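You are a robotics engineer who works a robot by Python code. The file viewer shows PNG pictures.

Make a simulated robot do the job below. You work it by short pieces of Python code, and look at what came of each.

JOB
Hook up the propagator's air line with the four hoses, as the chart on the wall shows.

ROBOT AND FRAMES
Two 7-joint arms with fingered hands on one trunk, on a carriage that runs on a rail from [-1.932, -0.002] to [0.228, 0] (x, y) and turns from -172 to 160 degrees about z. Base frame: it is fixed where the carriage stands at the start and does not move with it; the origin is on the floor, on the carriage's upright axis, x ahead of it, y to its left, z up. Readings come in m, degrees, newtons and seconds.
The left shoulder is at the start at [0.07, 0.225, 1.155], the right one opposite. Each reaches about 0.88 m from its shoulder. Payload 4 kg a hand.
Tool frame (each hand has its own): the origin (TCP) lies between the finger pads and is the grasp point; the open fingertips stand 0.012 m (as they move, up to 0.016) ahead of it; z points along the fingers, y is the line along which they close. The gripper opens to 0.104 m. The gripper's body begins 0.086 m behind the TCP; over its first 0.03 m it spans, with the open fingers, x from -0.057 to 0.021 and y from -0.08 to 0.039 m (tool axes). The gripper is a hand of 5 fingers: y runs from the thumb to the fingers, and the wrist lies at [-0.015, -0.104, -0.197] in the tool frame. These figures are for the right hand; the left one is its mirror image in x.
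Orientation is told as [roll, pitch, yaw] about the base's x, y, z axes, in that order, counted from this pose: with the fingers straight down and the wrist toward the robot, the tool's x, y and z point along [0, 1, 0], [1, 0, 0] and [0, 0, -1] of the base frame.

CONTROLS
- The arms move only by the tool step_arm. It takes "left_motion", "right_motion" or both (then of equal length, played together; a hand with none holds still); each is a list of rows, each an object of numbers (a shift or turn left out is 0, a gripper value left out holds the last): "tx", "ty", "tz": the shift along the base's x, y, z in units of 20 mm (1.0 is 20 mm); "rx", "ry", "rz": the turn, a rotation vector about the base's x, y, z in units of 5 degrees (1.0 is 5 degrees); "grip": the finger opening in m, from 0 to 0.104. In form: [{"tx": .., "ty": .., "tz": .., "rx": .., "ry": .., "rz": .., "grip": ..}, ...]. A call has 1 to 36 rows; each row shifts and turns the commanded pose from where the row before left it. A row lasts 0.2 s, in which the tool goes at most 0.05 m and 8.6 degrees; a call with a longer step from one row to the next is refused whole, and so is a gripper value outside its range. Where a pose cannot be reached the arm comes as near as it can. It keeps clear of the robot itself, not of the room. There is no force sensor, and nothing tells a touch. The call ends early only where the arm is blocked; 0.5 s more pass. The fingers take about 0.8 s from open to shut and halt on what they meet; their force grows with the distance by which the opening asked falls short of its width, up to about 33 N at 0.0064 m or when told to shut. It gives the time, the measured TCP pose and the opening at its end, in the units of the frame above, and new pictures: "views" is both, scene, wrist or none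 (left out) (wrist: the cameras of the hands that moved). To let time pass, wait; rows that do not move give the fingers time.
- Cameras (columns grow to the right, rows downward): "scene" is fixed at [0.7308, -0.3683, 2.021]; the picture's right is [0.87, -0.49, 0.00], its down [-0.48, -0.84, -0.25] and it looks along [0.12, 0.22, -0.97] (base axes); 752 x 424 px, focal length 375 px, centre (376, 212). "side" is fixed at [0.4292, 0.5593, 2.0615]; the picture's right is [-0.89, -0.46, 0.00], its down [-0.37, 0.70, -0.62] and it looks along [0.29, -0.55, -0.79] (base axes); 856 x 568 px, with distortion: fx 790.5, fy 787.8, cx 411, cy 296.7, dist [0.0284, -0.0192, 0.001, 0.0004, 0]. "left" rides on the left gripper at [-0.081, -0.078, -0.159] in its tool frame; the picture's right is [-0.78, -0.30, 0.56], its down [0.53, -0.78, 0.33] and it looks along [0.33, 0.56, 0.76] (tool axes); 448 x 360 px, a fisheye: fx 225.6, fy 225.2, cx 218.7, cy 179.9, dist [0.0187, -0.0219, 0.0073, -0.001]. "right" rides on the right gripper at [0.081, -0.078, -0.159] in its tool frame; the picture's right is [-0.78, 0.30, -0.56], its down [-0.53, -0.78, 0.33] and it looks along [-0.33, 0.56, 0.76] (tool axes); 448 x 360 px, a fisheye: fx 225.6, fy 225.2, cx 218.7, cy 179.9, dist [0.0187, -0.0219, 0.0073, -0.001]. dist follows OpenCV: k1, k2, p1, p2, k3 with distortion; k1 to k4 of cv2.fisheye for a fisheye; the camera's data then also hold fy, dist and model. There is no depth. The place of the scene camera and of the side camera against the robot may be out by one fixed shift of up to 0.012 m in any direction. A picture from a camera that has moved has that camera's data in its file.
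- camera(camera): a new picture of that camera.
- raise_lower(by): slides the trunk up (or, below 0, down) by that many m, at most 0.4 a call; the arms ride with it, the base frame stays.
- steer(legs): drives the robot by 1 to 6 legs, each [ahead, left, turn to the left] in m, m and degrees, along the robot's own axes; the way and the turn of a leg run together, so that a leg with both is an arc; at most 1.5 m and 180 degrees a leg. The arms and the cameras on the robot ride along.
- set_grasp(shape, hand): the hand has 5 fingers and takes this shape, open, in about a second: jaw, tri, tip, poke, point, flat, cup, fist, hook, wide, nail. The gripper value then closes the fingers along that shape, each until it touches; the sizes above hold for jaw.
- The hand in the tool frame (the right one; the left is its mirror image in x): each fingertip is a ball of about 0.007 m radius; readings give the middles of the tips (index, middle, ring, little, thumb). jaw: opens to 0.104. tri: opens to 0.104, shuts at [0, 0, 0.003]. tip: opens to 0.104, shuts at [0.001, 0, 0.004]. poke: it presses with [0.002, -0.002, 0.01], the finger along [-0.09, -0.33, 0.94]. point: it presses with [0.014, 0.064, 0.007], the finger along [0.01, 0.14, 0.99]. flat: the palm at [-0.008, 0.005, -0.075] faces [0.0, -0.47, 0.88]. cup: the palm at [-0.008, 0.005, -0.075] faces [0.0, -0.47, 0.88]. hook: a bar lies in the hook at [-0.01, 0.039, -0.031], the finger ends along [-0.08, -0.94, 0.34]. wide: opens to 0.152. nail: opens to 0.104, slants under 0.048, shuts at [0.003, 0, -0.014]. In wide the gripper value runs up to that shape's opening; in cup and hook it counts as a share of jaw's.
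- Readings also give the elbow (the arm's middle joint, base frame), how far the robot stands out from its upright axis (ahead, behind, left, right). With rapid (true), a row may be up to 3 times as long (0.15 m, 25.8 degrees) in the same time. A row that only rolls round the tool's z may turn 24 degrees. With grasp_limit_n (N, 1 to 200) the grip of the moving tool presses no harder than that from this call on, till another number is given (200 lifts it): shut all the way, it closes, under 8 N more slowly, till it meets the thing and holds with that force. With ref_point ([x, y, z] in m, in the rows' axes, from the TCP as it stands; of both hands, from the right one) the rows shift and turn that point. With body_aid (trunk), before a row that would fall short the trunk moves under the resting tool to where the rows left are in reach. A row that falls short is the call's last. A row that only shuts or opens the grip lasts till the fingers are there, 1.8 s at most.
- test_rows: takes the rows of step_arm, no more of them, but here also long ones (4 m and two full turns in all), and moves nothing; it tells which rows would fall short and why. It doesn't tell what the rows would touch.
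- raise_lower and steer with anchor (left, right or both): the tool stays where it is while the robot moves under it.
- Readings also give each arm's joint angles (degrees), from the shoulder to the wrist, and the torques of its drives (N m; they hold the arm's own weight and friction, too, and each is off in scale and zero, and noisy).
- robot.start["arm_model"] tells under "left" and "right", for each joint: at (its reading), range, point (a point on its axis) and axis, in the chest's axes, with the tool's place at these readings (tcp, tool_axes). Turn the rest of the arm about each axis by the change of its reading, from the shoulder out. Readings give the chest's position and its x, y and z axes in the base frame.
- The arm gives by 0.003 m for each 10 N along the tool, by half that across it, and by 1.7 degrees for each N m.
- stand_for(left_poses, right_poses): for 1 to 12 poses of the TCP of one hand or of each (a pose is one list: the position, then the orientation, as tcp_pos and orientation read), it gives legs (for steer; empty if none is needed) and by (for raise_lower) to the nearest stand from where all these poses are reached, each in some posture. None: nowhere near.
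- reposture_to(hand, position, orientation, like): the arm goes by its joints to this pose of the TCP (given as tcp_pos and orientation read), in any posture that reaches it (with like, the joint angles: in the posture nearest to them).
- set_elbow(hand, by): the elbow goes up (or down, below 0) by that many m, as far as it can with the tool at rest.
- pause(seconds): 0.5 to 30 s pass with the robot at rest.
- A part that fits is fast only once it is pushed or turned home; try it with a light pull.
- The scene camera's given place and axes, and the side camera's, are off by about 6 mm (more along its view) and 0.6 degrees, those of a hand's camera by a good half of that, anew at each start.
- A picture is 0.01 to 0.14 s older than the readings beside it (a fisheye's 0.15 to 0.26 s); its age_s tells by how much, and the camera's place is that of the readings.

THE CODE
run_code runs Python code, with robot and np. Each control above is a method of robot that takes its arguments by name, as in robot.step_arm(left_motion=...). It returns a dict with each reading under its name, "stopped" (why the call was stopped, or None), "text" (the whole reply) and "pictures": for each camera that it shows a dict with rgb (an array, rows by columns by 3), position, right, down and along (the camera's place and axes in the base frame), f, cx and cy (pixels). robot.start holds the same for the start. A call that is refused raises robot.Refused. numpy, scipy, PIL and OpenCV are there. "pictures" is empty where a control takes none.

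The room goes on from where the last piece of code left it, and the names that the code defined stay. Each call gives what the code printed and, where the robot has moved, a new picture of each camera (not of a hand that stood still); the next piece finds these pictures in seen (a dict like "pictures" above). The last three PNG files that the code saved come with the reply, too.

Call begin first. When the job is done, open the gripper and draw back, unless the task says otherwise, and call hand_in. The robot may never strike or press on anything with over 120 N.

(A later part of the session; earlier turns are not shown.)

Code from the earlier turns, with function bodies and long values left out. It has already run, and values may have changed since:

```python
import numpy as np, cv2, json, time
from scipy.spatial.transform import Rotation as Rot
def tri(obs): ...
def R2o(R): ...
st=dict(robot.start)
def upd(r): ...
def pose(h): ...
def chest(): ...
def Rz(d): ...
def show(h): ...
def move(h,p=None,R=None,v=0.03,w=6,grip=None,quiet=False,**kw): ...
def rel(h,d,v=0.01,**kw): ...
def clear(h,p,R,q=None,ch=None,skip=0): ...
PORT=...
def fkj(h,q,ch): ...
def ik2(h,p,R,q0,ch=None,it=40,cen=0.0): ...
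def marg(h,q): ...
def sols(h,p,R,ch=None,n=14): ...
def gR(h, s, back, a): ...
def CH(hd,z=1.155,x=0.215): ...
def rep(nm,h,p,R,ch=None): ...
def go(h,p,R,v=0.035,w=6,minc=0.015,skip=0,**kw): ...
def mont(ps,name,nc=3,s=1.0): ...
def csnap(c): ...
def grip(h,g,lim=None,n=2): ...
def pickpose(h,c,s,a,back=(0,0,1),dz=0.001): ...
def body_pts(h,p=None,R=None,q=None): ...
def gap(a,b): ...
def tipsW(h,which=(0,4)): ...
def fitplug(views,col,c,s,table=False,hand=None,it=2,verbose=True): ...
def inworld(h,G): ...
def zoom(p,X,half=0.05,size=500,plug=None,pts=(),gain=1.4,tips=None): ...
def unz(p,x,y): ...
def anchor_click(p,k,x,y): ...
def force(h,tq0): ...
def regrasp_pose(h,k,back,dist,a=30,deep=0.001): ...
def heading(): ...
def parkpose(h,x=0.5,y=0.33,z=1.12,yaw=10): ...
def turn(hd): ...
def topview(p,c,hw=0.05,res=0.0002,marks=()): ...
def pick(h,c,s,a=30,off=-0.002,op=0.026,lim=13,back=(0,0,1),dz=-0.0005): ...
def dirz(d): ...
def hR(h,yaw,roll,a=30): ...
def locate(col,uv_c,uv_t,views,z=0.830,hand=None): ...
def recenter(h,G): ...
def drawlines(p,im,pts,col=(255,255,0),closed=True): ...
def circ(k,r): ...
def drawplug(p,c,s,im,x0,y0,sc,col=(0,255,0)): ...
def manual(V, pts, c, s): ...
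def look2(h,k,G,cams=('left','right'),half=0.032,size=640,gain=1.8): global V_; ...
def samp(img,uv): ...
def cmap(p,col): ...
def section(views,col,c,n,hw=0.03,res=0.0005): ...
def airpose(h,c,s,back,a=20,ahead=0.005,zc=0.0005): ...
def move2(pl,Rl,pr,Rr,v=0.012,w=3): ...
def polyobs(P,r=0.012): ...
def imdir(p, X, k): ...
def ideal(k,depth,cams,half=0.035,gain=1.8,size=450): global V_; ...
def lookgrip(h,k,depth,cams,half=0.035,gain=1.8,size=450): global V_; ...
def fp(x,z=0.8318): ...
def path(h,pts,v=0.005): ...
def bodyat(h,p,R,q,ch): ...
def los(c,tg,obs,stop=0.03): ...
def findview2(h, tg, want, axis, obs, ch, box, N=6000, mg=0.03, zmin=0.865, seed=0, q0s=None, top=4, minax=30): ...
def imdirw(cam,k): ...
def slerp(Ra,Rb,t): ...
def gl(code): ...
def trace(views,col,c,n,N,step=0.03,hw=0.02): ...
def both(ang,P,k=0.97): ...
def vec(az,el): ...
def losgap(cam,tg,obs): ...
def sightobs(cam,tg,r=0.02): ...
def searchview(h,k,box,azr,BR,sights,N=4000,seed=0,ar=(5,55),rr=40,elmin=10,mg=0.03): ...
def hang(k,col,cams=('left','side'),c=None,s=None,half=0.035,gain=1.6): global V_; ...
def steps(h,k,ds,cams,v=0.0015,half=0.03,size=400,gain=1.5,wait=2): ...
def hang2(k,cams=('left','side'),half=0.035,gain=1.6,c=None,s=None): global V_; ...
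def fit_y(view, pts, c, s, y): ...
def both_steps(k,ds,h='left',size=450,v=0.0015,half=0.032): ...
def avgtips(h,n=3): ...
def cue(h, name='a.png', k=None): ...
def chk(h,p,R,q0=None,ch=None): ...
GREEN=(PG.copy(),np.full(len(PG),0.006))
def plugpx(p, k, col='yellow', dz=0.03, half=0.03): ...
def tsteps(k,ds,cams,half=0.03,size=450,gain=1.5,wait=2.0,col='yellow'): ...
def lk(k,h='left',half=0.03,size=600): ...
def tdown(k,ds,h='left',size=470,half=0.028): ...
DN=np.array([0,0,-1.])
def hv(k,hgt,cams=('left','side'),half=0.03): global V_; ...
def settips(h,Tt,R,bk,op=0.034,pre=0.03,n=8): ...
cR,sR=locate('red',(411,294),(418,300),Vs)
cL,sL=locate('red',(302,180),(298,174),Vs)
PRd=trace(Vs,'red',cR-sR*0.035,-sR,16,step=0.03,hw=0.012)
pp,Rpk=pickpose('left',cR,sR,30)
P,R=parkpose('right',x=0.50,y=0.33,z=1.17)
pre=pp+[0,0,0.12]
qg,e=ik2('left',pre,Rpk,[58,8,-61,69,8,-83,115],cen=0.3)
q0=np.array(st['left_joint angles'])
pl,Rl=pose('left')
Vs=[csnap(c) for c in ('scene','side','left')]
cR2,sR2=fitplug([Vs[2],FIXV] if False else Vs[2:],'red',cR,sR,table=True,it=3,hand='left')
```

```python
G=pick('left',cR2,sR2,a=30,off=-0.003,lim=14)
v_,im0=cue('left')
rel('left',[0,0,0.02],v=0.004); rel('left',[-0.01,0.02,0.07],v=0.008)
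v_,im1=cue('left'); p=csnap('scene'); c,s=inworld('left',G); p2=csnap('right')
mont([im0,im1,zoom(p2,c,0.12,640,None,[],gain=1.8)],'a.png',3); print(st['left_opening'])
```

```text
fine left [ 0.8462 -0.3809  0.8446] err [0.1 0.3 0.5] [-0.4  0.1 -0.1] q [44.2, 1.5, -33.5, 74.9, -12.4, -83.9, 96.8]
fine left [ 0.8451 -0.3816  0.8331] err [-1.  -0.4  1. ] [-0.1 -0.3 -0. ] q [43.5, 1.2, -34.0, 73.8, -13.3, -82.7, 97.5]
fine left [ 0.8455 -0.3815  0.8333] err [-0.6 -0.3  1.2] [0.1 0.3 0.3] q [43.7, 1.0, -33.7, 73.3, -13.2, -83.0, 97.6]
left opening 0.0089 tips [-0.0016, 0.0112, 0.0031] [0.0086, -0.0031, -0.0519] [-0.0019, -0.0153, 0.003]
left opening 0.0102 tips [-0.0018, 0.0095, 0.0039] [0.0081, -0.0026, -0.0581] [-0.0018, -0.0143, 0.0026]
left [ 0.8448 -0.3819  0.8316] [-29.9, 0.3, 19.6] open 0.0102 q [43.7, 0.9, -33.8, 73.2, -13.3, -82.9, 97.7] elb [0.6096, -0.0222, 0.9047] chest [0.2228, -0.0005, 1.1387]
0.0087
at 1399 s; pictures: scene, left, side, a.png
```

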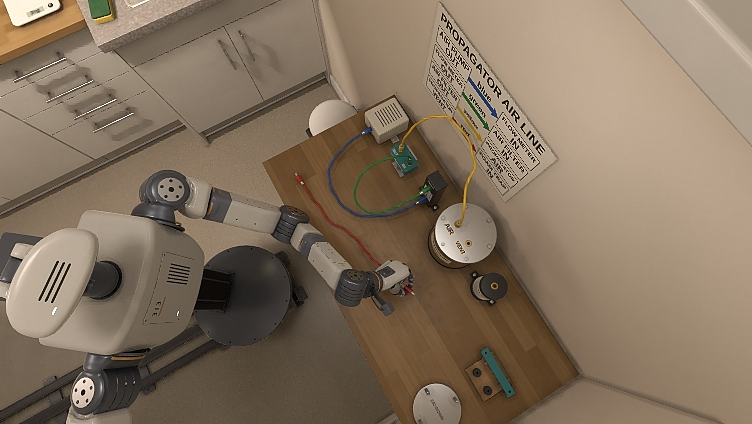

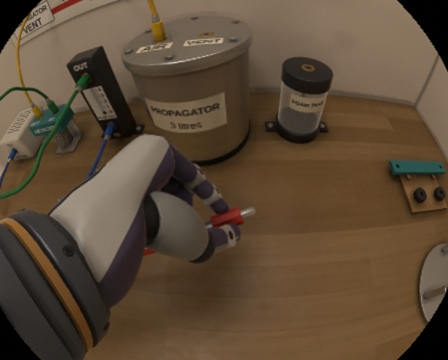

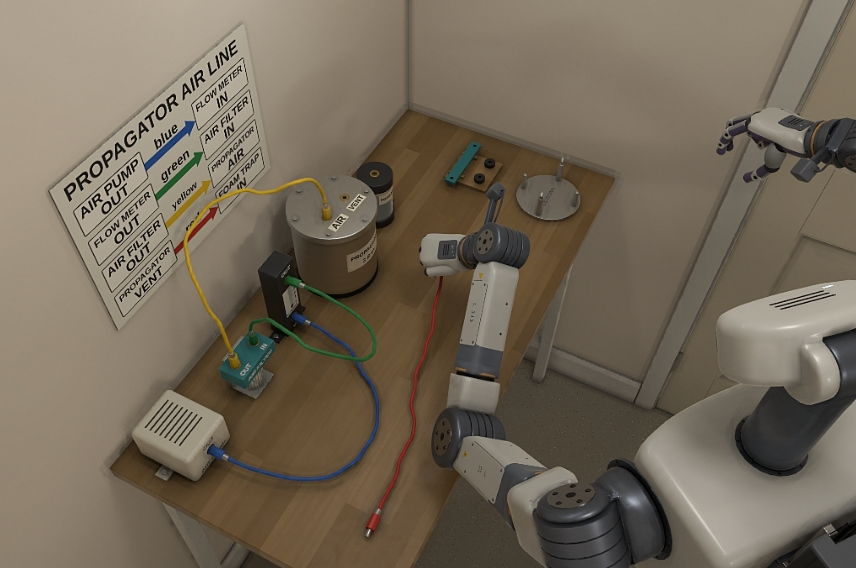

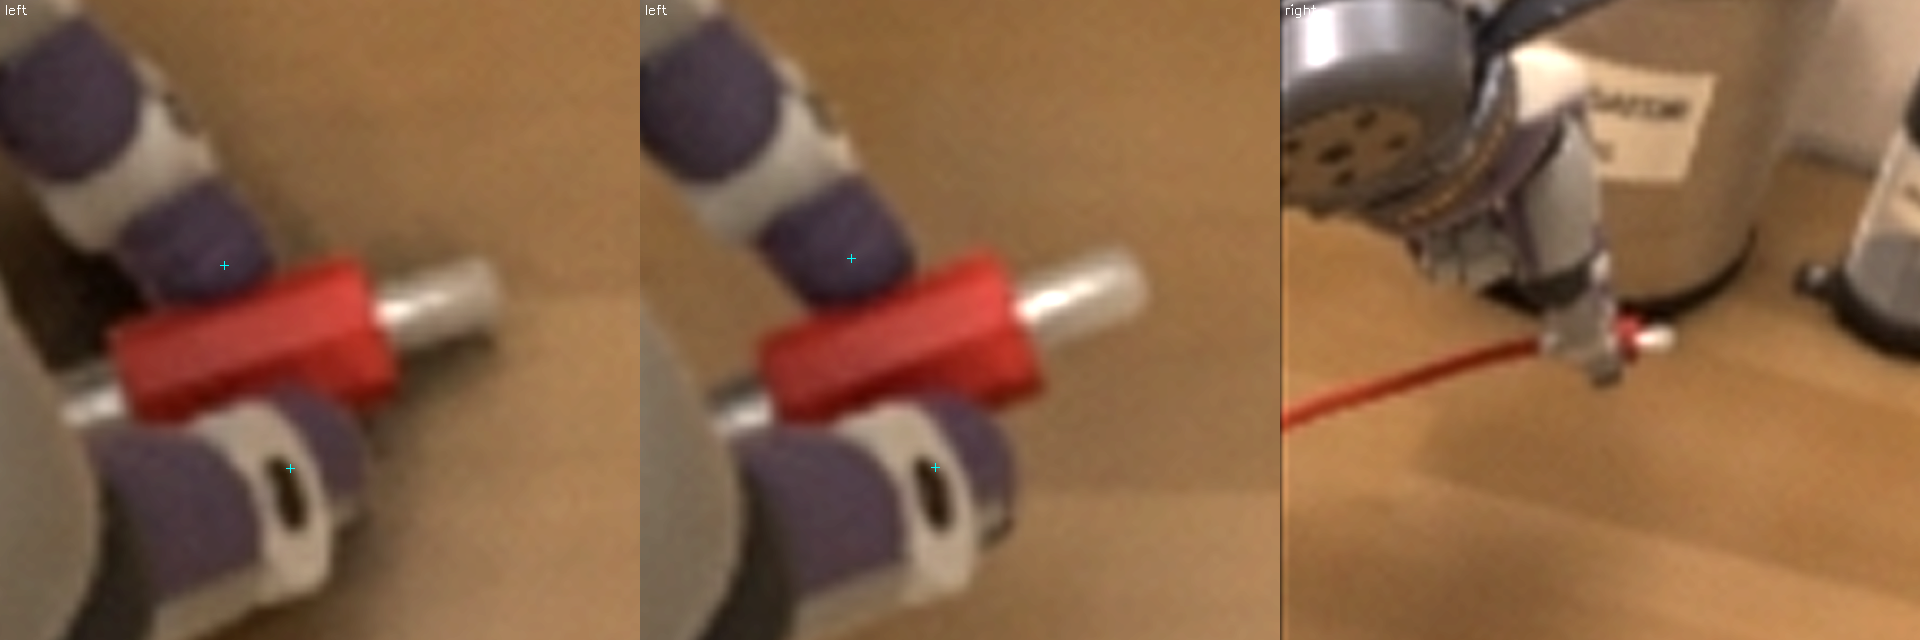

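```python
pl,Rl=pose('left'); yL=Rl[:,1]; c,s=inworld('left',G); print(s,yL)
def upR(t,yw=0):
    ax=np.cross(s,[0,0,1.]); ax/=np.linalg.norm(ax); return Rz(yw)@Rot.from_rotvec(ax*np.radians(t)).as_matrix()@Rl
q=None
for P,t,yw in (([0.80,-0.33,1.05],20,0),([0.78,-0.30,1.2],45,0),([0.77,-0.29,1.33],60,5),([0.78,-0.30,1.46],70,10)):
    q=chk('left',np.array(P),upR(t,yw),q)
for hd in (-20,0,10,20):
    ch=CH(hd,1.14,0.223); print('hd',hd)
    for P,t,yw in (([0.78,-0.30,1.46],70,10),([0.76,-0.30,1.25],60,10)):
        q2,e=ik2('left',np.array(P),upR(t,yw),q,ch,cen=0.3); print('  L',P,round(e,4),round(marg('left',q2)),np.round(q2))
    for az in (180,195,210):
      for a in (10,25):
        R=gR('right',DN,dirz(az),a); P=PORT['trap']+[0,0,0.055]
        q2,e=ik2('right',P,R,[80,15,-65,60,-37,30,45],ch,cen=0.3); print('  R',az,a,round(e,4),round(marg('right',q2)),np.round(q2),clear('right',P,R,q2,ch))
```

```text
[ 0.3296 -0.9441 -0.0018] [ 0.9421  0.3354 -0.0035]
left [ 0.8  -0.33  1.05] e 0.0 marg 15 q [  45.    3.  -25.  109.  -13. -100.   93.] clear (0.026, 'table', 'arm') gap 0.312
left [ 0.78 -0.3   1.2 ] e 0.0 marg 18 q [ 51.   2. -20. 121. -13. -97. 100.] clear (0.052, 'table', 'arm') gap 0.308
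left [ 0.77 -0.29  1.33] e 0.0 marg 19 q [ 65.  -3. -20. 117. -20. -96. 106.] clear (0.122, 'table', 'arm') gap 0.285
left [ 0.78 -0.3   1.46] e 0.0 marg 19 q [ 82.  -4. -20. 100. -23. -92. 114.] clear (0.223, 'table', 'arm') gap 0.28
hd -20
  L [0.78, -0.3, 1.46] 0.0 12 [ 90. -11. -37.  85. -10. -84. 134.]
  L [0.76, -0.3, 1.25] 0.0 13 [ 60. -10. -43. 106. -24. -87. 127.]
  R 180 10 0.0974 25 [ 73.  17. -52.  27. -45.  53.  11.] (0.034, 'prop', 3)
  R 180 25 0.1077 25 [ 79.  18. -65.  27. -46.  55.  29.] (0.034, 'prop', 3)
  R 195 10 0.1387 25 [ 75.  20. -56.  27. -39.  68.   9.] (0.015, 'capper', 14)
  R 195 25 0.1463 25 [ 80.  20. -65.  27. -42.  69.  23.] (0.046, 'trap', 0)
  R 210 10 0.1869 25 [ 77.  21. -57.  27. -38.  82.   9.] (0.01, 'capper', 14)
  R 210 25 0.191 25 [ 82.  21. -65.  27. -41.  83.  20.] (0.046, 'trap', 0)
hd 0
  L [0.78, -0.3, 1.46] 0.0 0 [104. -23. -51.  66.   5. -69. 151.]
  L [0.76, -0.3, 1.25] 0.0 2 [ 72. -21. -59.  89. -12. -78. 143.]
  R 180 10 0.0268 26 [ 69.  41. -44.  28. -44.  57.  11.] (0.034, 'prop', 3)
  R 180 25 0.039 25 [ 77.  42. -58.  27. -48.  61.  29.] (0.034, 'prop', 3)
  R 195 10 0.0737 1 [ 81.  34. -47.   3. -45.  84.   2.] (0.015, 'capper', 14)
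  R 195 25 0.0798 0 [ 86.  33. -59.   2. -48.  85.  15.] (0.046, 'trap', 0)
  R 210 10 0.1317 0 [ 83.  34. -48.   2. -48. 100.   2.] (0.01, 'capper', 14)
  R 210 25 0.1311 0 [ 88.  34. -58.   2. -50. 100.  12.] (0.046, 'trap', 0)
hd 10
  L [0.78, -0.3, 1.46] 0.0737 0 [117. -23. -64.  56.  19. -59. 164.]
  L [0.76, -0.3, 1.25] 0.0479 0 [ 84. -23. -68.  81.  -2. -72. 156.]
  R 180 10 0.0 21 [ 68.  54. -49.  23. -33.  62.   7.] (0.034, 'prop', 3)
  R 180 25 0.0036 8 [ 81.  48. -60.  10. -44.  69.  21.] (0.034, 'prop', 3)
  R 195 10 0.0598 0 [ 79.  46. -36.   2. -54.  89.   1.] (0.015, 'capper', 14)
  R 195 25 0.0644 0 [ 85.  45. -48.   2. -59.  90.  14.] (0.046, 'trap', 0)
  R 210 10 0.1313 17 [ 67.  53. -27.  27. -53.  98.  13.] (0.01, 'capper', 14)
  R 210 25 0.1295 16 [ 75.  54. -38.  27. -60.  99.  23.] (0.046, 'trap', 0)
hd 20
  L [0.78, -0.3, 1.46] 0.1701 0 [127. -23. -70.  51.  29. -50. 171.]
  L [0.76, -0.3, 1.25] 0.1405 0 [ 93. -23. -75.  76.   6. -66. 165.]
  R 180 10 0.0 34 [ 54.  73. -53.  36. -13.  57.   3.] (0.034, 'prop', 3)
  R 180 25 0.0 26 [ 70.  70. -61.  28. -33.  64.  24.] (0.034, 'prop', 3)
  R 195 10 0.0563 25 [ 52.  63. -10.  27. -55.  85.  11.] (0.015, 'capper', 14)
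  R 195 25 0.0638 25 [ 62.  63. -14.  27. -71.  90.  25.] (0.046, 'trap', 0)
  R 210 10 0.1284 11 [ 57.  64.  -7.  27. -60. 104.  14.] (0.01, 'capper', 14)
  R 210 25 0.1101 2 [ 86.  59. -22.   4. -85. 109.  10.] (0.046, 'trap', 0)
at 1399 s; pictures: none, as the robot has not moved
```

```python
go('left',[0.81,-0.32,1.03],upR(15),v=0.012,w=3,quiet=True)
upd(robot.set_elbow(hand='left',by=0.08)); show('left')
ims=[cue('left')[1]]
go('left',[0.78,-0.26,1.18],upR(42),v=0.015,w=3,quiet=True); ims.append(cue('left')[1]); print(st['left_opening'])
go('left',[0.77,-0.24,1.30],upR(60,5),v=0.012,w=3); ims.append(cue('left')[1])
mont(ims,'a.png',3,0.7)
```

```text
left [ 0.8109 -0.3208  1.0278] [-44.6, -0.1, 19.6] open 0.0092 q [64.8, 26.5, -54.9, 106.5, 16.6, -100.3, 122.5] elb [0.7275, 0.0664, 1.0179] chest [0.2237, 0.0002, 1.1398]
0.0079
left [ 0.772  -0.2394  1.3009] [-90.1, 0.1, 23.9] open 0.0079 q [74.0, 30.5, -39.6, 126.9, 5.4, -101.5, 137.5] elb [0.7462, 0.0791, 1.07] chest [0.2227, 0.0005, 1.1368]
   err mm [2.  0.6 0.9] deg [-0.15 -0.4  -0.35]
at 1410 s; pictures: scene, left, side, a.png
```

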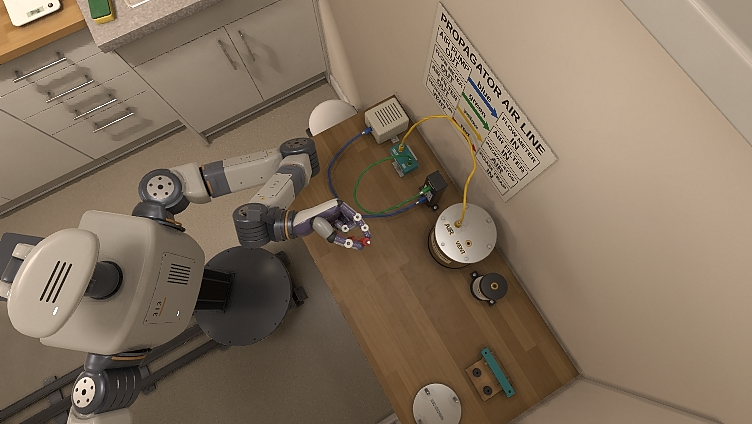

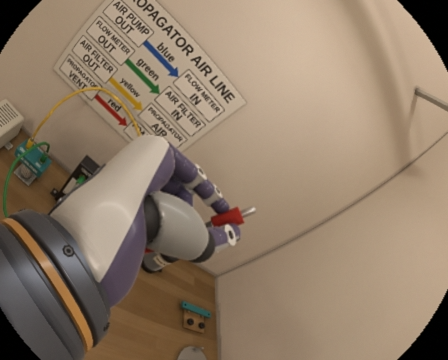

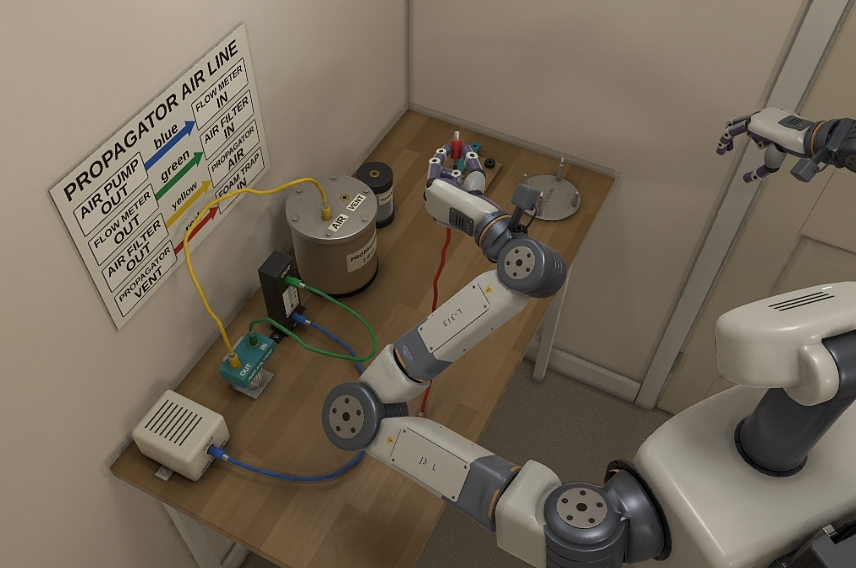

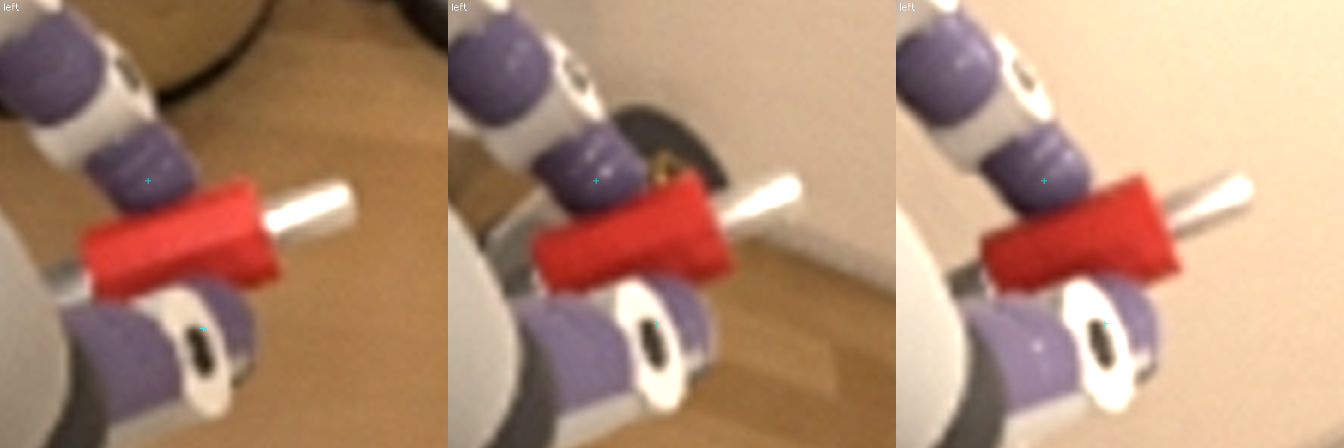

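```python
grip('left',0.0,lim=9,n=1)
go('left',[0.77,-0.23,1.37],upR(70,8),v=0.008,w=3,quiet=True); upd(robot.pause(seconds=1))
go('left',[0.775,-0.27,1.47],upR(78,10),v=0.006,w=3); print(st['left_opening'])
cB=np.array([0.77,-0.26,0.93])
Rg=gR('right',DN,dirz(200),0); Pg=cB+[0,0,0.04]+dirz(200)*0.10
o=sols('right',Pg,Rg); print({k:(round(v[0]),np.round(v[1]),v[2]) for k,v in o.items()}); show('right')
```

```text
left opening 0.0095 tips [-0.0008, 0.0108, 0.0036] [0.008, -0.0024, -0.057] [-0.0019, -0.0142, 0.0032]
left [ 0.771  -0.2685  1.4697] [-107.7, 0.2, 28.9] open 0.0084 q [90.7, 18.2, -40.8, 106.8, -6.6, -94.9, 140.8] elb [0.7323, 0.0079, 1.1594] chest [0.2233, 0.0003, 1.1409]
   err mm [-4.   1.5 -0.3] deg [ 0.18 -0.12 -0.22]
0.0084
{(1,): (30, array([ 46.,  32., -54.,  94., -44.,  49.,  12.]), (0.128, 'table', 'arm')), (-1,): (20, array([  29.,   10.,  -20.,   94.,  102.,  -75., -152.]), (0.127, 'table', 'arm'))}
right [ 0.4092 -0.569   1.173 ] [-0.3, -20.0, -27.9] open 0.0452 q [106.5, 82.5, -71.0, 121.7, 81.3, -69.8, 32.5] elb [-0.0201, -0.5188, 1.165] chest [0.2233, 0.0003, 1.1409]
at 1420 s; pictures: scene, left, side
```

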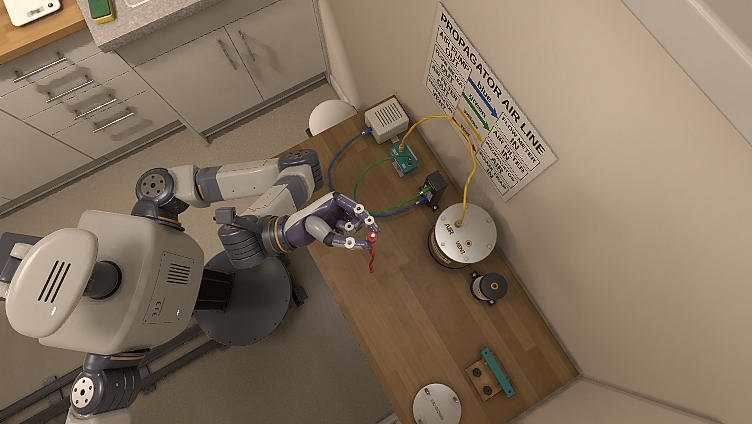

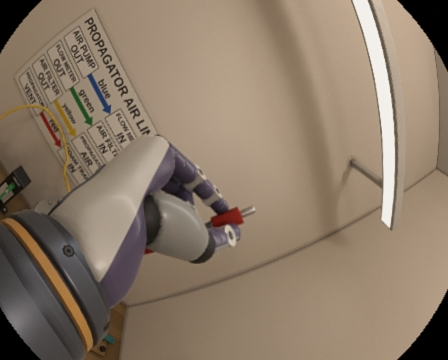

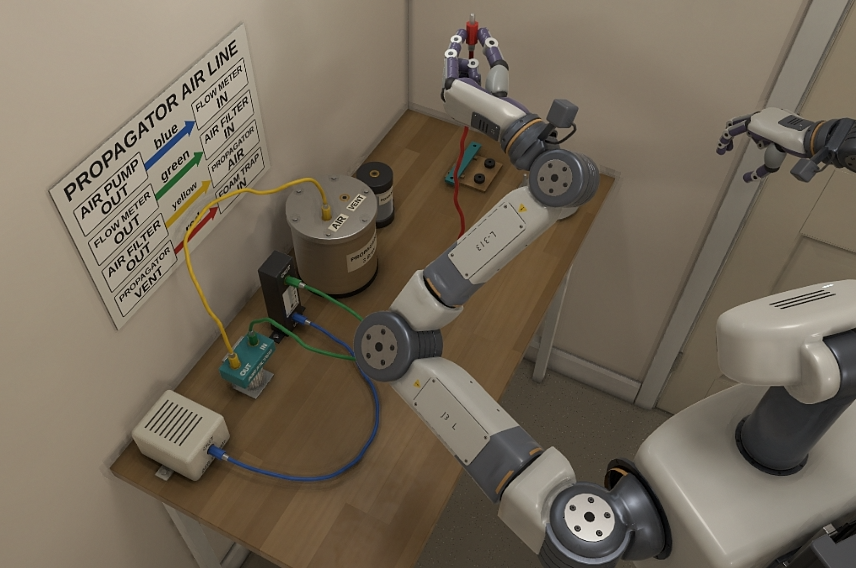

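```python
Rg=gR('right',DN,dirz(200),12); pre=np.array([0.64,-0.33,1.03])
qg,e=ik2('right',pre,Rg,[70,50,-70,100,-44,49,20],cen=0.3); print(np.round(qg),e,marg('right',qg))
HOSE=(np.linspace([0.78,-0.29,0.9],[0.775,-0.27,1.45],25),np.full(25,0.01))
q0=np.array(st['right_joint angles'])
for t in np.linspace(0,1,7):
    q=q0+(qg-q0)*t; a_,B_,_,_=fkj('right',q,chest()); B=body_pts('right',a_,B_,q); print(np.round(a_,3),clear('right',a_,B_,q),round(gap(B,HOSE),3),round(gap(B,body_pts('left')),3))
```

```text
[ 66.  45. -67. 100. -36.  48.  27.] 5.4823012034897e-09 43.64075376208868
[ 0.41  -0.568  1.173] (0.21, 'rwall', 8) 0.432 0.289
[ 0.492 -0.599  1.213] (0.197, 'rwall', 8) 0.392 0.278
[ 0.561 -0.589  1.245] (0.217, 'rwall', 'arm') 0.336 0.279
[ 0.615 -0.541  1.248] (0.209, 'rwall', 'arm') 0.265 0.272
[ 0.648 -0.468  1.213] (0.206, 'rwall', 'arm') 0.194 0.233
[ 0.657 -0.392  1.137] (0.21, 'rwall', 'arm') 0.134 0.226
[ 0.64 -0.33  1.03] (0.177, 'table', 14) 0.126 0.251
at 1420 s; pictures: none, as the robot has not moved
```

```python
upd(robot.reposture_to(hand='right',position=[float(x) for x in pre],orientation=[float(x) for x in R2o(Rg)],like=[float(x) for x in qg])); show('right')
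upd(robot.set_elbow(hand='left',by=0.12)); show('left')
move('right',[0.68,-0.315,0.985],Rg,v=0.012,grip=0.036,quiet=True)
upd(robot.pause(seconds=4))
Vs=[csnap(c) for c in ('right','side','scene')]
mont([zoom(p,[0.78,-0.28,0.95],0.08,600,None,[[0.78,-0.28,0.95]],gain=1.5) for p in Vs],'a.png',3)
```

```text
right [ 0.6397 -0.3306  1.0291] [-78.0, 0.0, 110.0] open 0.0452 q [65.3, 44.8, -65.9, 100.3, -37.2, 48.5, 28.0] elb [0.1816, -0.5412, 1.0424] chest [0.2235, 0.0002, 1.1406]
left [ 0.7731 -0.2693  1.4696] [-108.0, 0.3, 29.1] open 0.0098 q [118.8, 33.5, -77.7, 106.6, 17.1, -91.9, 171.9] elb [0.727, 0.1121, 1.2844] chest [0.2226, -0.0003, 1.14]
at 1433 s; pictures: scene, right, left, side, a.png
```

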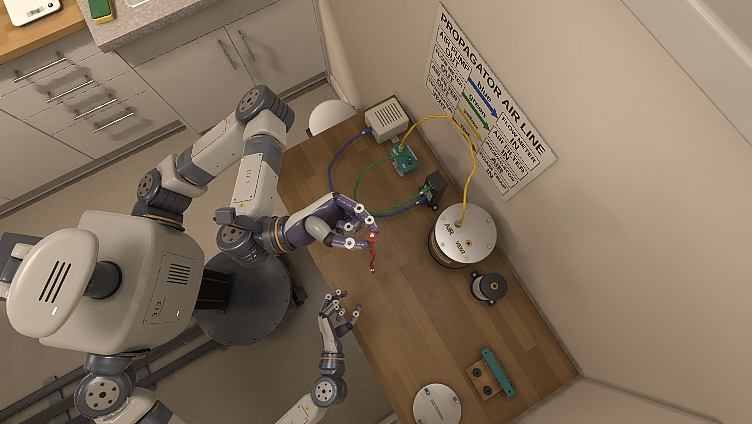

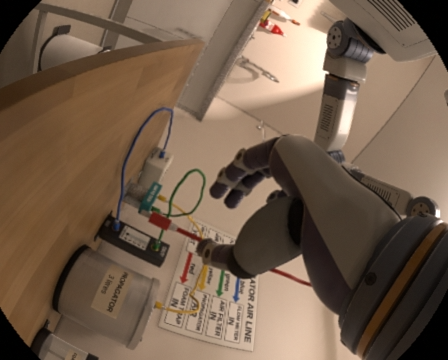

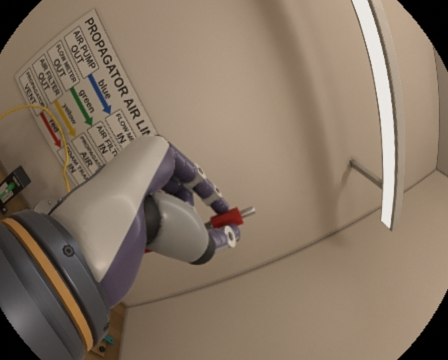

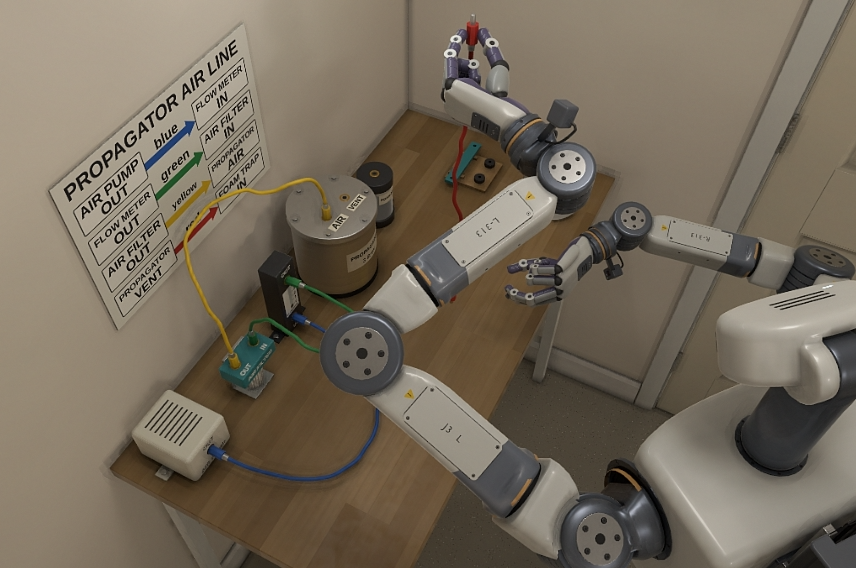

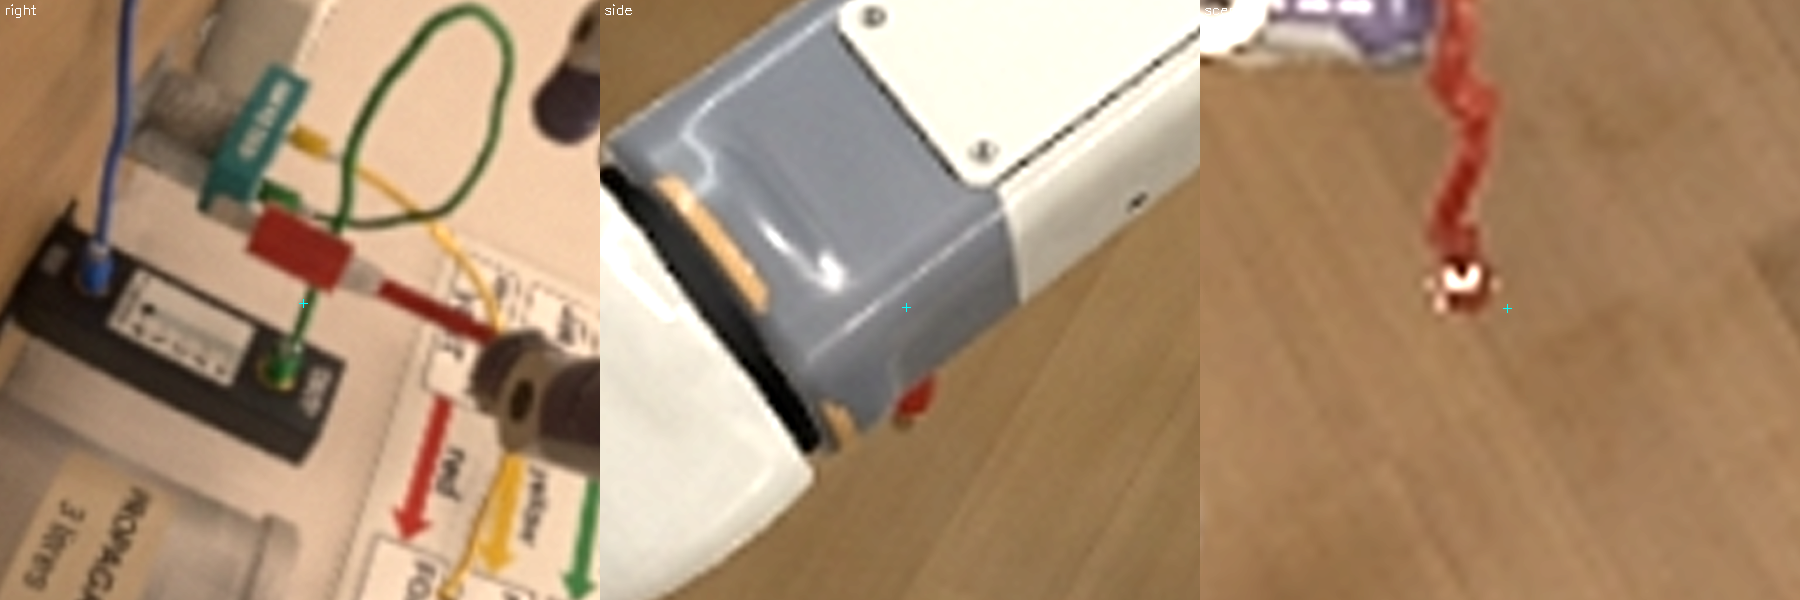

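```python
cB,res=tri([(Vs[0],unz(Vs[0],300,249)),(Vs[2],unz(Vs[2],262,283))]); print(cB,res)
fB,res=tri([(Vs[0],unz(Vs[0],382,288)),(Vs[2],unz(Vs[2],262,275))]); print(fB,res)
hp=cB+[0,0,0.023+0.0145]
Rg0=gR('right',DN,dirz(200),0); Pg=hp-Rg0@np.array([0,0,0.0035])
move('right',Pg+dirz(200)*0.045,Rg0,v=0.012,w=4,quiet=True); upd(robot.pause(seconds=1))
V1=[csnap(c) for c in ('right','scene')]
move('right',Pg+dirz(200)*0.012,Rg0,v=0.006,quiet=True); upd(robot.pause(seconds=1))
V1+=[csnap(c) for c in ('right','scene')]; show('right')
mont([zoom(p,cB+[0,0,0.02],0.05,480,(cB,DN),[hp]+(tipsW('right',(0,1,4)) if i>1 else []),gain=1.5) for i,p in enumerate(V1)],'a.png',4)
```

```text
[ 0.7735 -0.2682  0.9433] [array([ 0.2, -0.4]), array([0.2, 0.1])]
[ 0.7733 -0.2685  0.9676] [array([ 0.1, -0.3]), array([0.1, 0.1])]
right [ 0.7588 -0.2712  0.9808] [-90.2, -0.1, 110.1] open 0.037 q [57.4, 21.1, -62.7, 77.9, -37.7, 47.9, 7.7] elb [0.2922, -0.4723, 0.9711] chest [0.2224, -0.0001, 1.1401]
at 1439 s; pictures: scene, right, side, a.png
```

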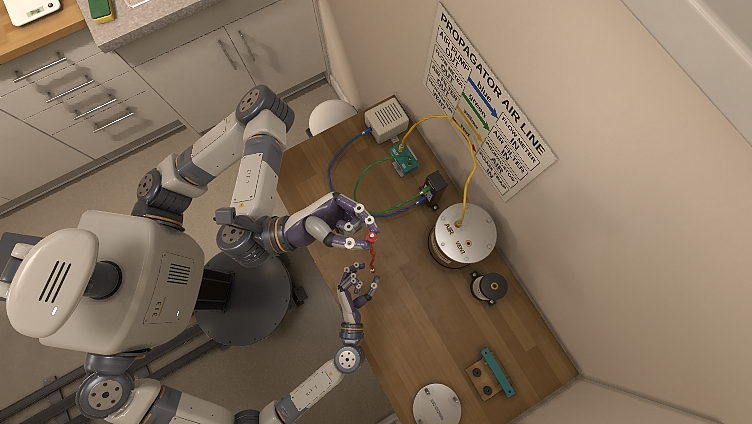

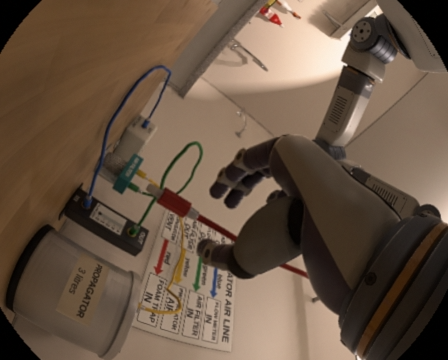

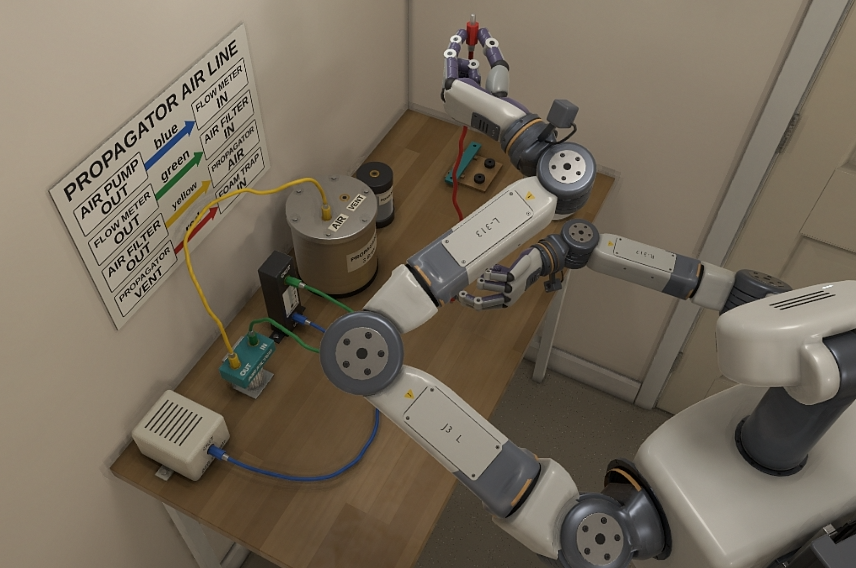

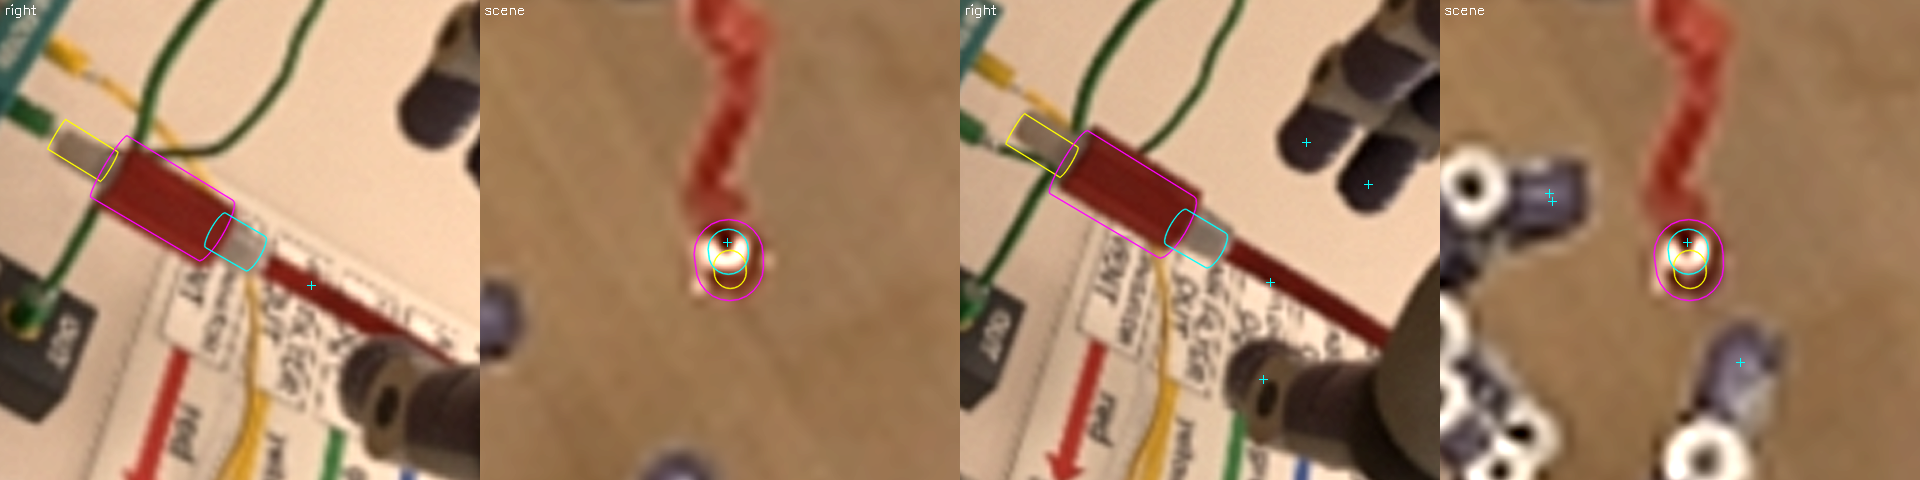

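```python
Pg=hp-Rg0@np.array([0,0,0.0038])
move('right',Pg,Rg0,v=0.004,quiet=True)
for i in range(2):
    M=[]
    for j in range(5): upd(robot.step_arm(right_motion=[{'rz':0.002*(-1)**j}])); M.append(pose('right')[0])
    e=np.mean(M,0)-Pg; print(np.round(e*1000,1))
    if np.linalg.norm(e)<0.0007: break
    rel('right',-e*0.8,v=0.002)
upd(robot.step_arm(right_motion=[{'grip':0.012},{},{}],grasp_limit_n=6)); V1=[csnap(c) for c in ('right','scene')]
grip('right',0.0,lim=6,n=3); V1+=[csnap('right')]; grip('right',0.0,lim=12,n=3); V1+=[csnap('right')]
mont([zoom(p,cB+[0,0,0.02],0.05,480,None,[hp],gain=1.5) for i,p in enumerate(V1)],'a.png',4); print(st['right_fingertips'])
```

```text
[ 0.9 -1.6  0. ]
[-0.2  0.5 -0. ]
right opening 0.0001 tips [0.0089, 0.0031, 0.0042] [-0.0092, 0.0066, 0.0063] [-0.0004, -0.0137, 0.0052]
right opening 0.0001 tips [0.0103, 0.0058, 0.0049] [-0.0078, 0.0059, 0.0048] [0.0003, -0.0121, 0.0051]
[[0.0103, 0.0058, 0.0049], [-0.0078, 0.0059, 0.0048], [-0.0249, -0.0046, -0.065], [-0.037, -0.006, -0.0714], [0.0003, -0.0121, 0.0051]]
at 1449 s; pictures: scene, right, side, a.png
```

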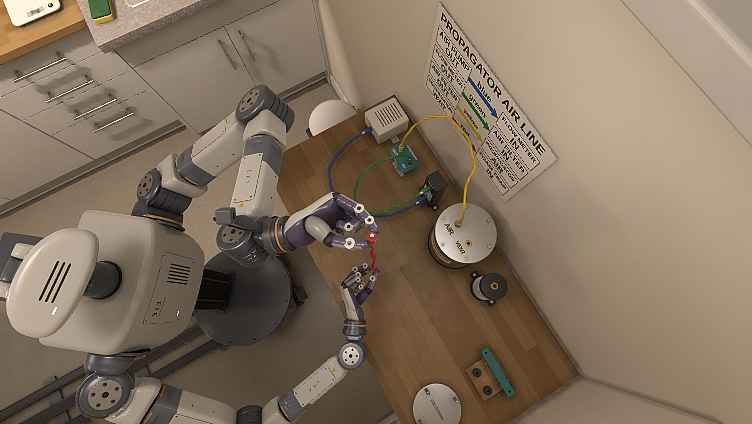

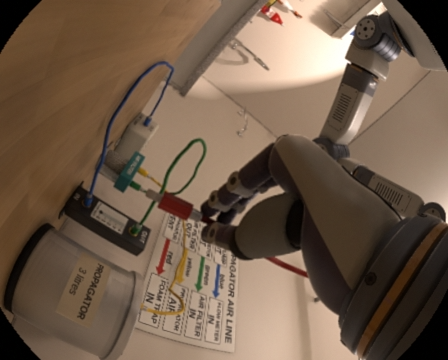

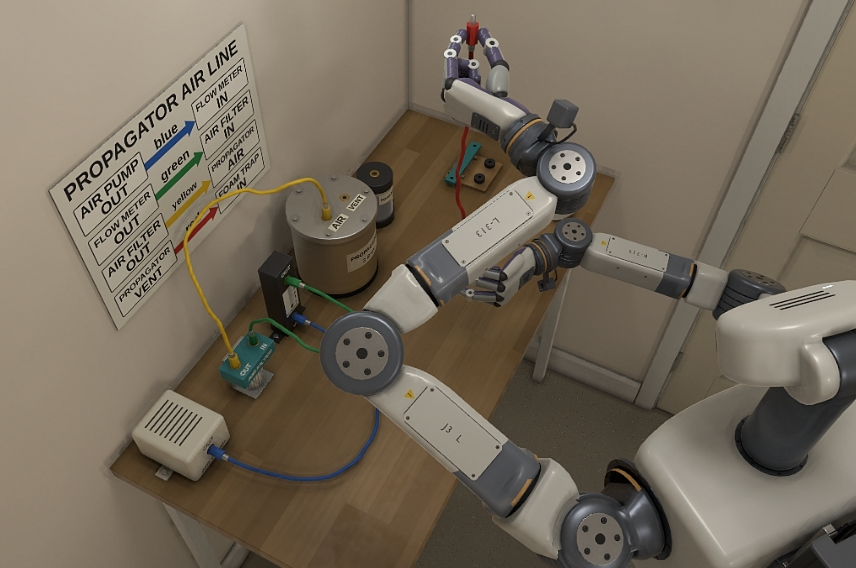

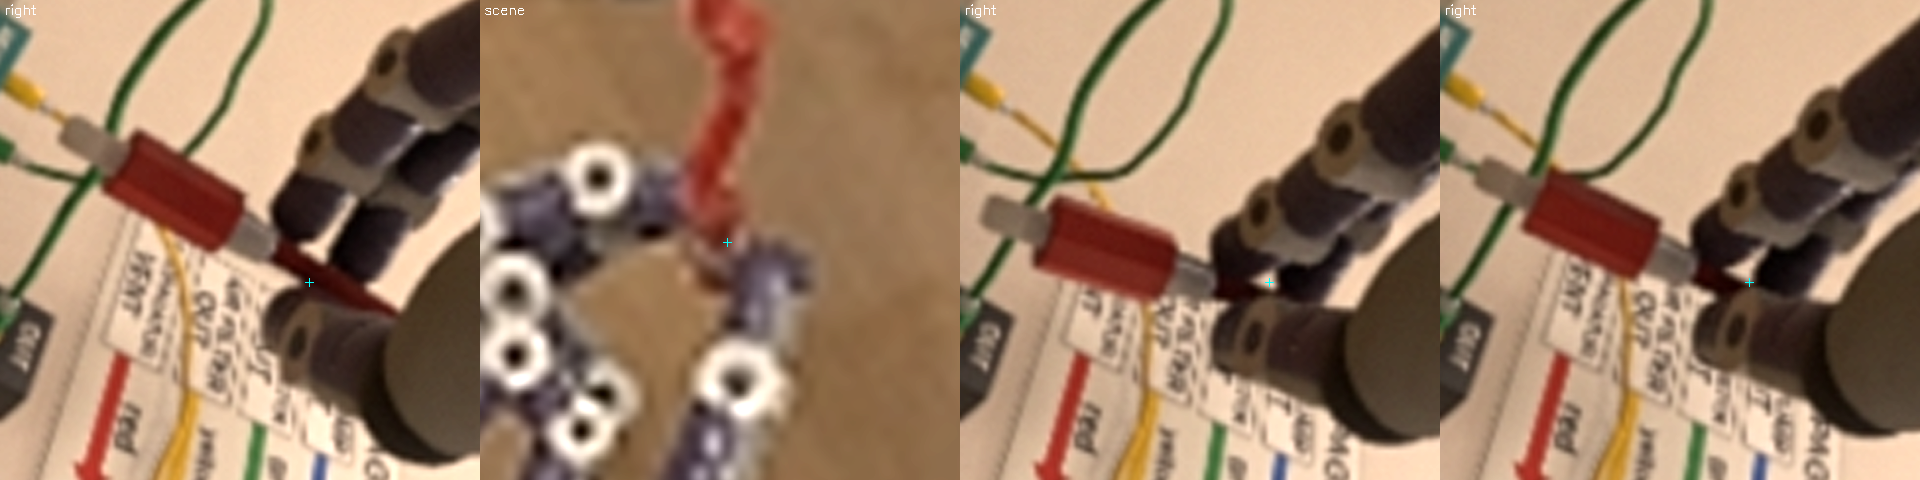

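```python
upd(robot.set_elbow(hand='left',by=-0.05)); show('left')
def Lr(az,el): return gR('left',vec(az,el),vec(az+180,90-el) if el>0 else [0,0,1],30)
print(np.round(R2o(Lr(-61,78))), np.round(R2o(pose('left')[1])))
WP=[([0.75,-0.25,1.38],(-90,60),[0.81,-0.37,1.02],190),([0.72,-0.24,1.22],(-120,35),[0.85,-0.43,1.05],180),([0.70,-0.25,1.02],(-150,12),[0.86,-0.46,1.05],175),([0.70,-0.26,0.86],(-165,0),[0.86,-0.46,1.05],175)]
ql=qr=None
for P,(az,el),Pr,azr in WP:
    Rl_=Lr(az,el); Rr_=gR('right',DN,dirz(azr),5)
    ql=chk('left',np.array(P),Rl_,ql); qr=chk('right',np.array(Pr),Rr_,qr)
    Bl=body_pts('left',np.array(P),Rl_,ql); print('   gap',round(gap(Bl,body_pts('right',np.array(Pr),Rr_,qr)),3),'green',round(gap(Bl,GREEN),3),'chord',round(np.linalg.norm(np.array(P)-Pr),3))
```

```text
left [ 0.7719 -0.2686  1.4681] [-107.8, 0.2, 29.2] open 0.0113 q [106.0, 29.6, -61.8, 106.8, 8.1, -94.7, 160.1] elb [0.7419, 0.0732, 1.2361] chest [0.2223, 0.0004, 1.1406]
[-108.    0.   29.] [-108.    0.   29.]
left [ 0.75 -0.25  1.38] e 0.0 marg 25 q [ 83.  39. -34. 119.  38. -79. 132.] clear (0.238, 'table', 'arm') gap 0.304
right [ 0.81 -0.37  1.02] e 0.0 marg 43 q [ 68.  20. -63.  64. -39.  49.  15.] clear (0.096, 'table', 14) gap 0.325
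   gap 0.291 green 0.164 chord 0.384
left [ 0.72 -0.24  1.22] e 0.0 marg 26 q [ 71.  54. -36. 118.  78. -61.  91.] clear (0.2, 'table', 'arm') gap 0.177
right [ 0.85 -0.43  1.05] e 0.0 marg 39 q [ 73.  16. -62.  53. -40.  45.  17.] clear (0.095, 'disc', 14) gap 0.33
   gap 0.182 green 0.197 chord 0.286
left [ 0.7  -0.25  1.02] e 0.0 marg 36 q [ 59.  50. -47. 108.  91. -61.  40.] clear (0.149, 'table', 'arm') gap -0.011
right [ 0.86 -0.46  1.05] e 0.0 marg 39 q [ 73.  16. -62.  50. -41.  43.  17.] clear (0.084, 'disc', 14) gap 0.33
   gap 0.137 green 0.1 chord 0.266
left [ 0.7  -0.26  0.86] e 0.0 marg 46 q [ 50.  43. -54.  98.  86. -58.  12.] clear (0.046, 'table', 2) gap -0.002
right [ 0.86 -0.46  1.05] e 0.0 marg 39 q [ 73.  16. -62.  50. -41.  43.  17.] clear (0.084, 'disc', 14) gap 0.33
   gap 0.172 green 0.016 chord 0.319
at 1451 s; pictures: scene, side
```

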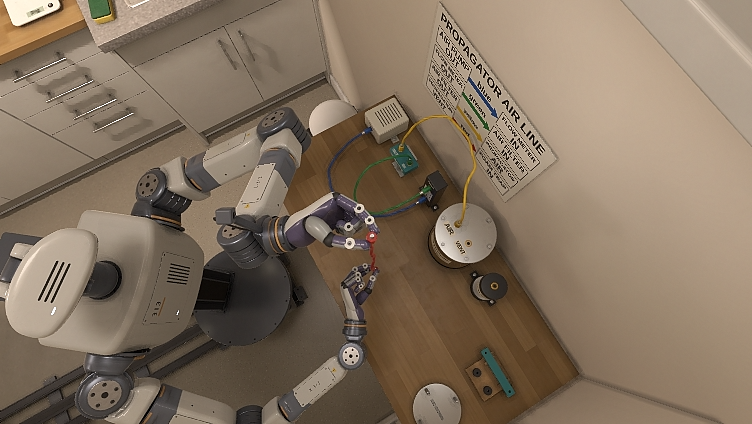

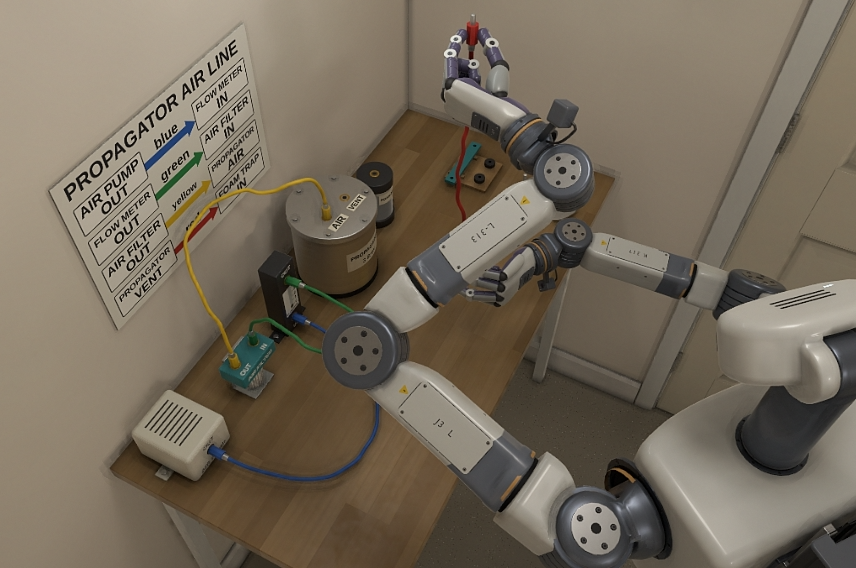

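```python
WP[2]=([0.70,-0.27,1.02],(-150,12),[0.86,-0.47,1.05],175); WP[3]=([0.70,-0.29,0.87],(-165,0),[0.86,-0.47,1.05],175)
ims=[]
for P,(az,el),Pr,azr in WP[:3]:
    move2(np.array(P),Lr(az,el),np.array(Pr),gR('right',DN,dirz(azr),5),v=0.010,w=3)
    ims.append(cue('left')[1])
ims.append(cue('right')[1]); mont(ims,'a.png',4,0.7)
```

```text
left [ 0.7512 -0.2492  1.3833] [-90.1, -0.3, 0.0] open 0.0113 q [92.4, 47.3, -47.1, 118.8, 41.6, -71.3, 140.5] elb [0.7559, 0.174, 1.1694] chest [0.2236, 0.0013, 1.1446]
right [ 0.8103 -0.3689  1.0175] [-84.9, 0.3, 99.7] open 0.0001 q [67.1, 19.9, -63.3, 64.1, -38.7, 48.4, 14.9] elb [0.3148, -0.4876, 1.027] chest [0.2236, 0.0013, 1.1446]
gap 0.29566516699369183
left [ 0.7199 -0.2407  1.219 ] [-65.0, 0.3, -30.1] open 0.0114 q [79.9, 59.8, -49.3, 117.8, 81.2, -53.0, 92.9] elb [0.7385, 0.2479, 1.1276] chest [0.2237, 0.0014, 1.1447]
right [ 0.8487 -0.4301  1.0501] [-84.9, -0.2, 90.0] open 0.0001 q [72.2, 16.9, -62.3, 53.9, -39.4, 45.4, 17.0] elb [0.3408, -0.4814, 1.0505] chest [0.2237, 0.0014, 1.1447]
gap 0.18023131083012484
left [ 0.7026 -0.2708  1.0189] [-42.2, 0.3, -59.8] open 0.0114 q [68.7, 50.8, -59.8, 105.7, 93.8, -54.1, 40.5] elb [0.7432, 0.1991, 1.0687] chest [0.2238, 0.0012, 1.1441]
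right [ 0.8592 -0.4731  1.0511] [-84.7, 0.0, 85.2] open 0.0001 q [73.9, 15.3, -61.6, 46.9, -39.7, 45.4, 15.8] elb [0.3501, -0.4763, 1.0611] chest [0.2238, 0.0012, 1.1441]
gap 0.1292236001813058
at 1463 s; pictures: scene, right, left, side, a.png
```

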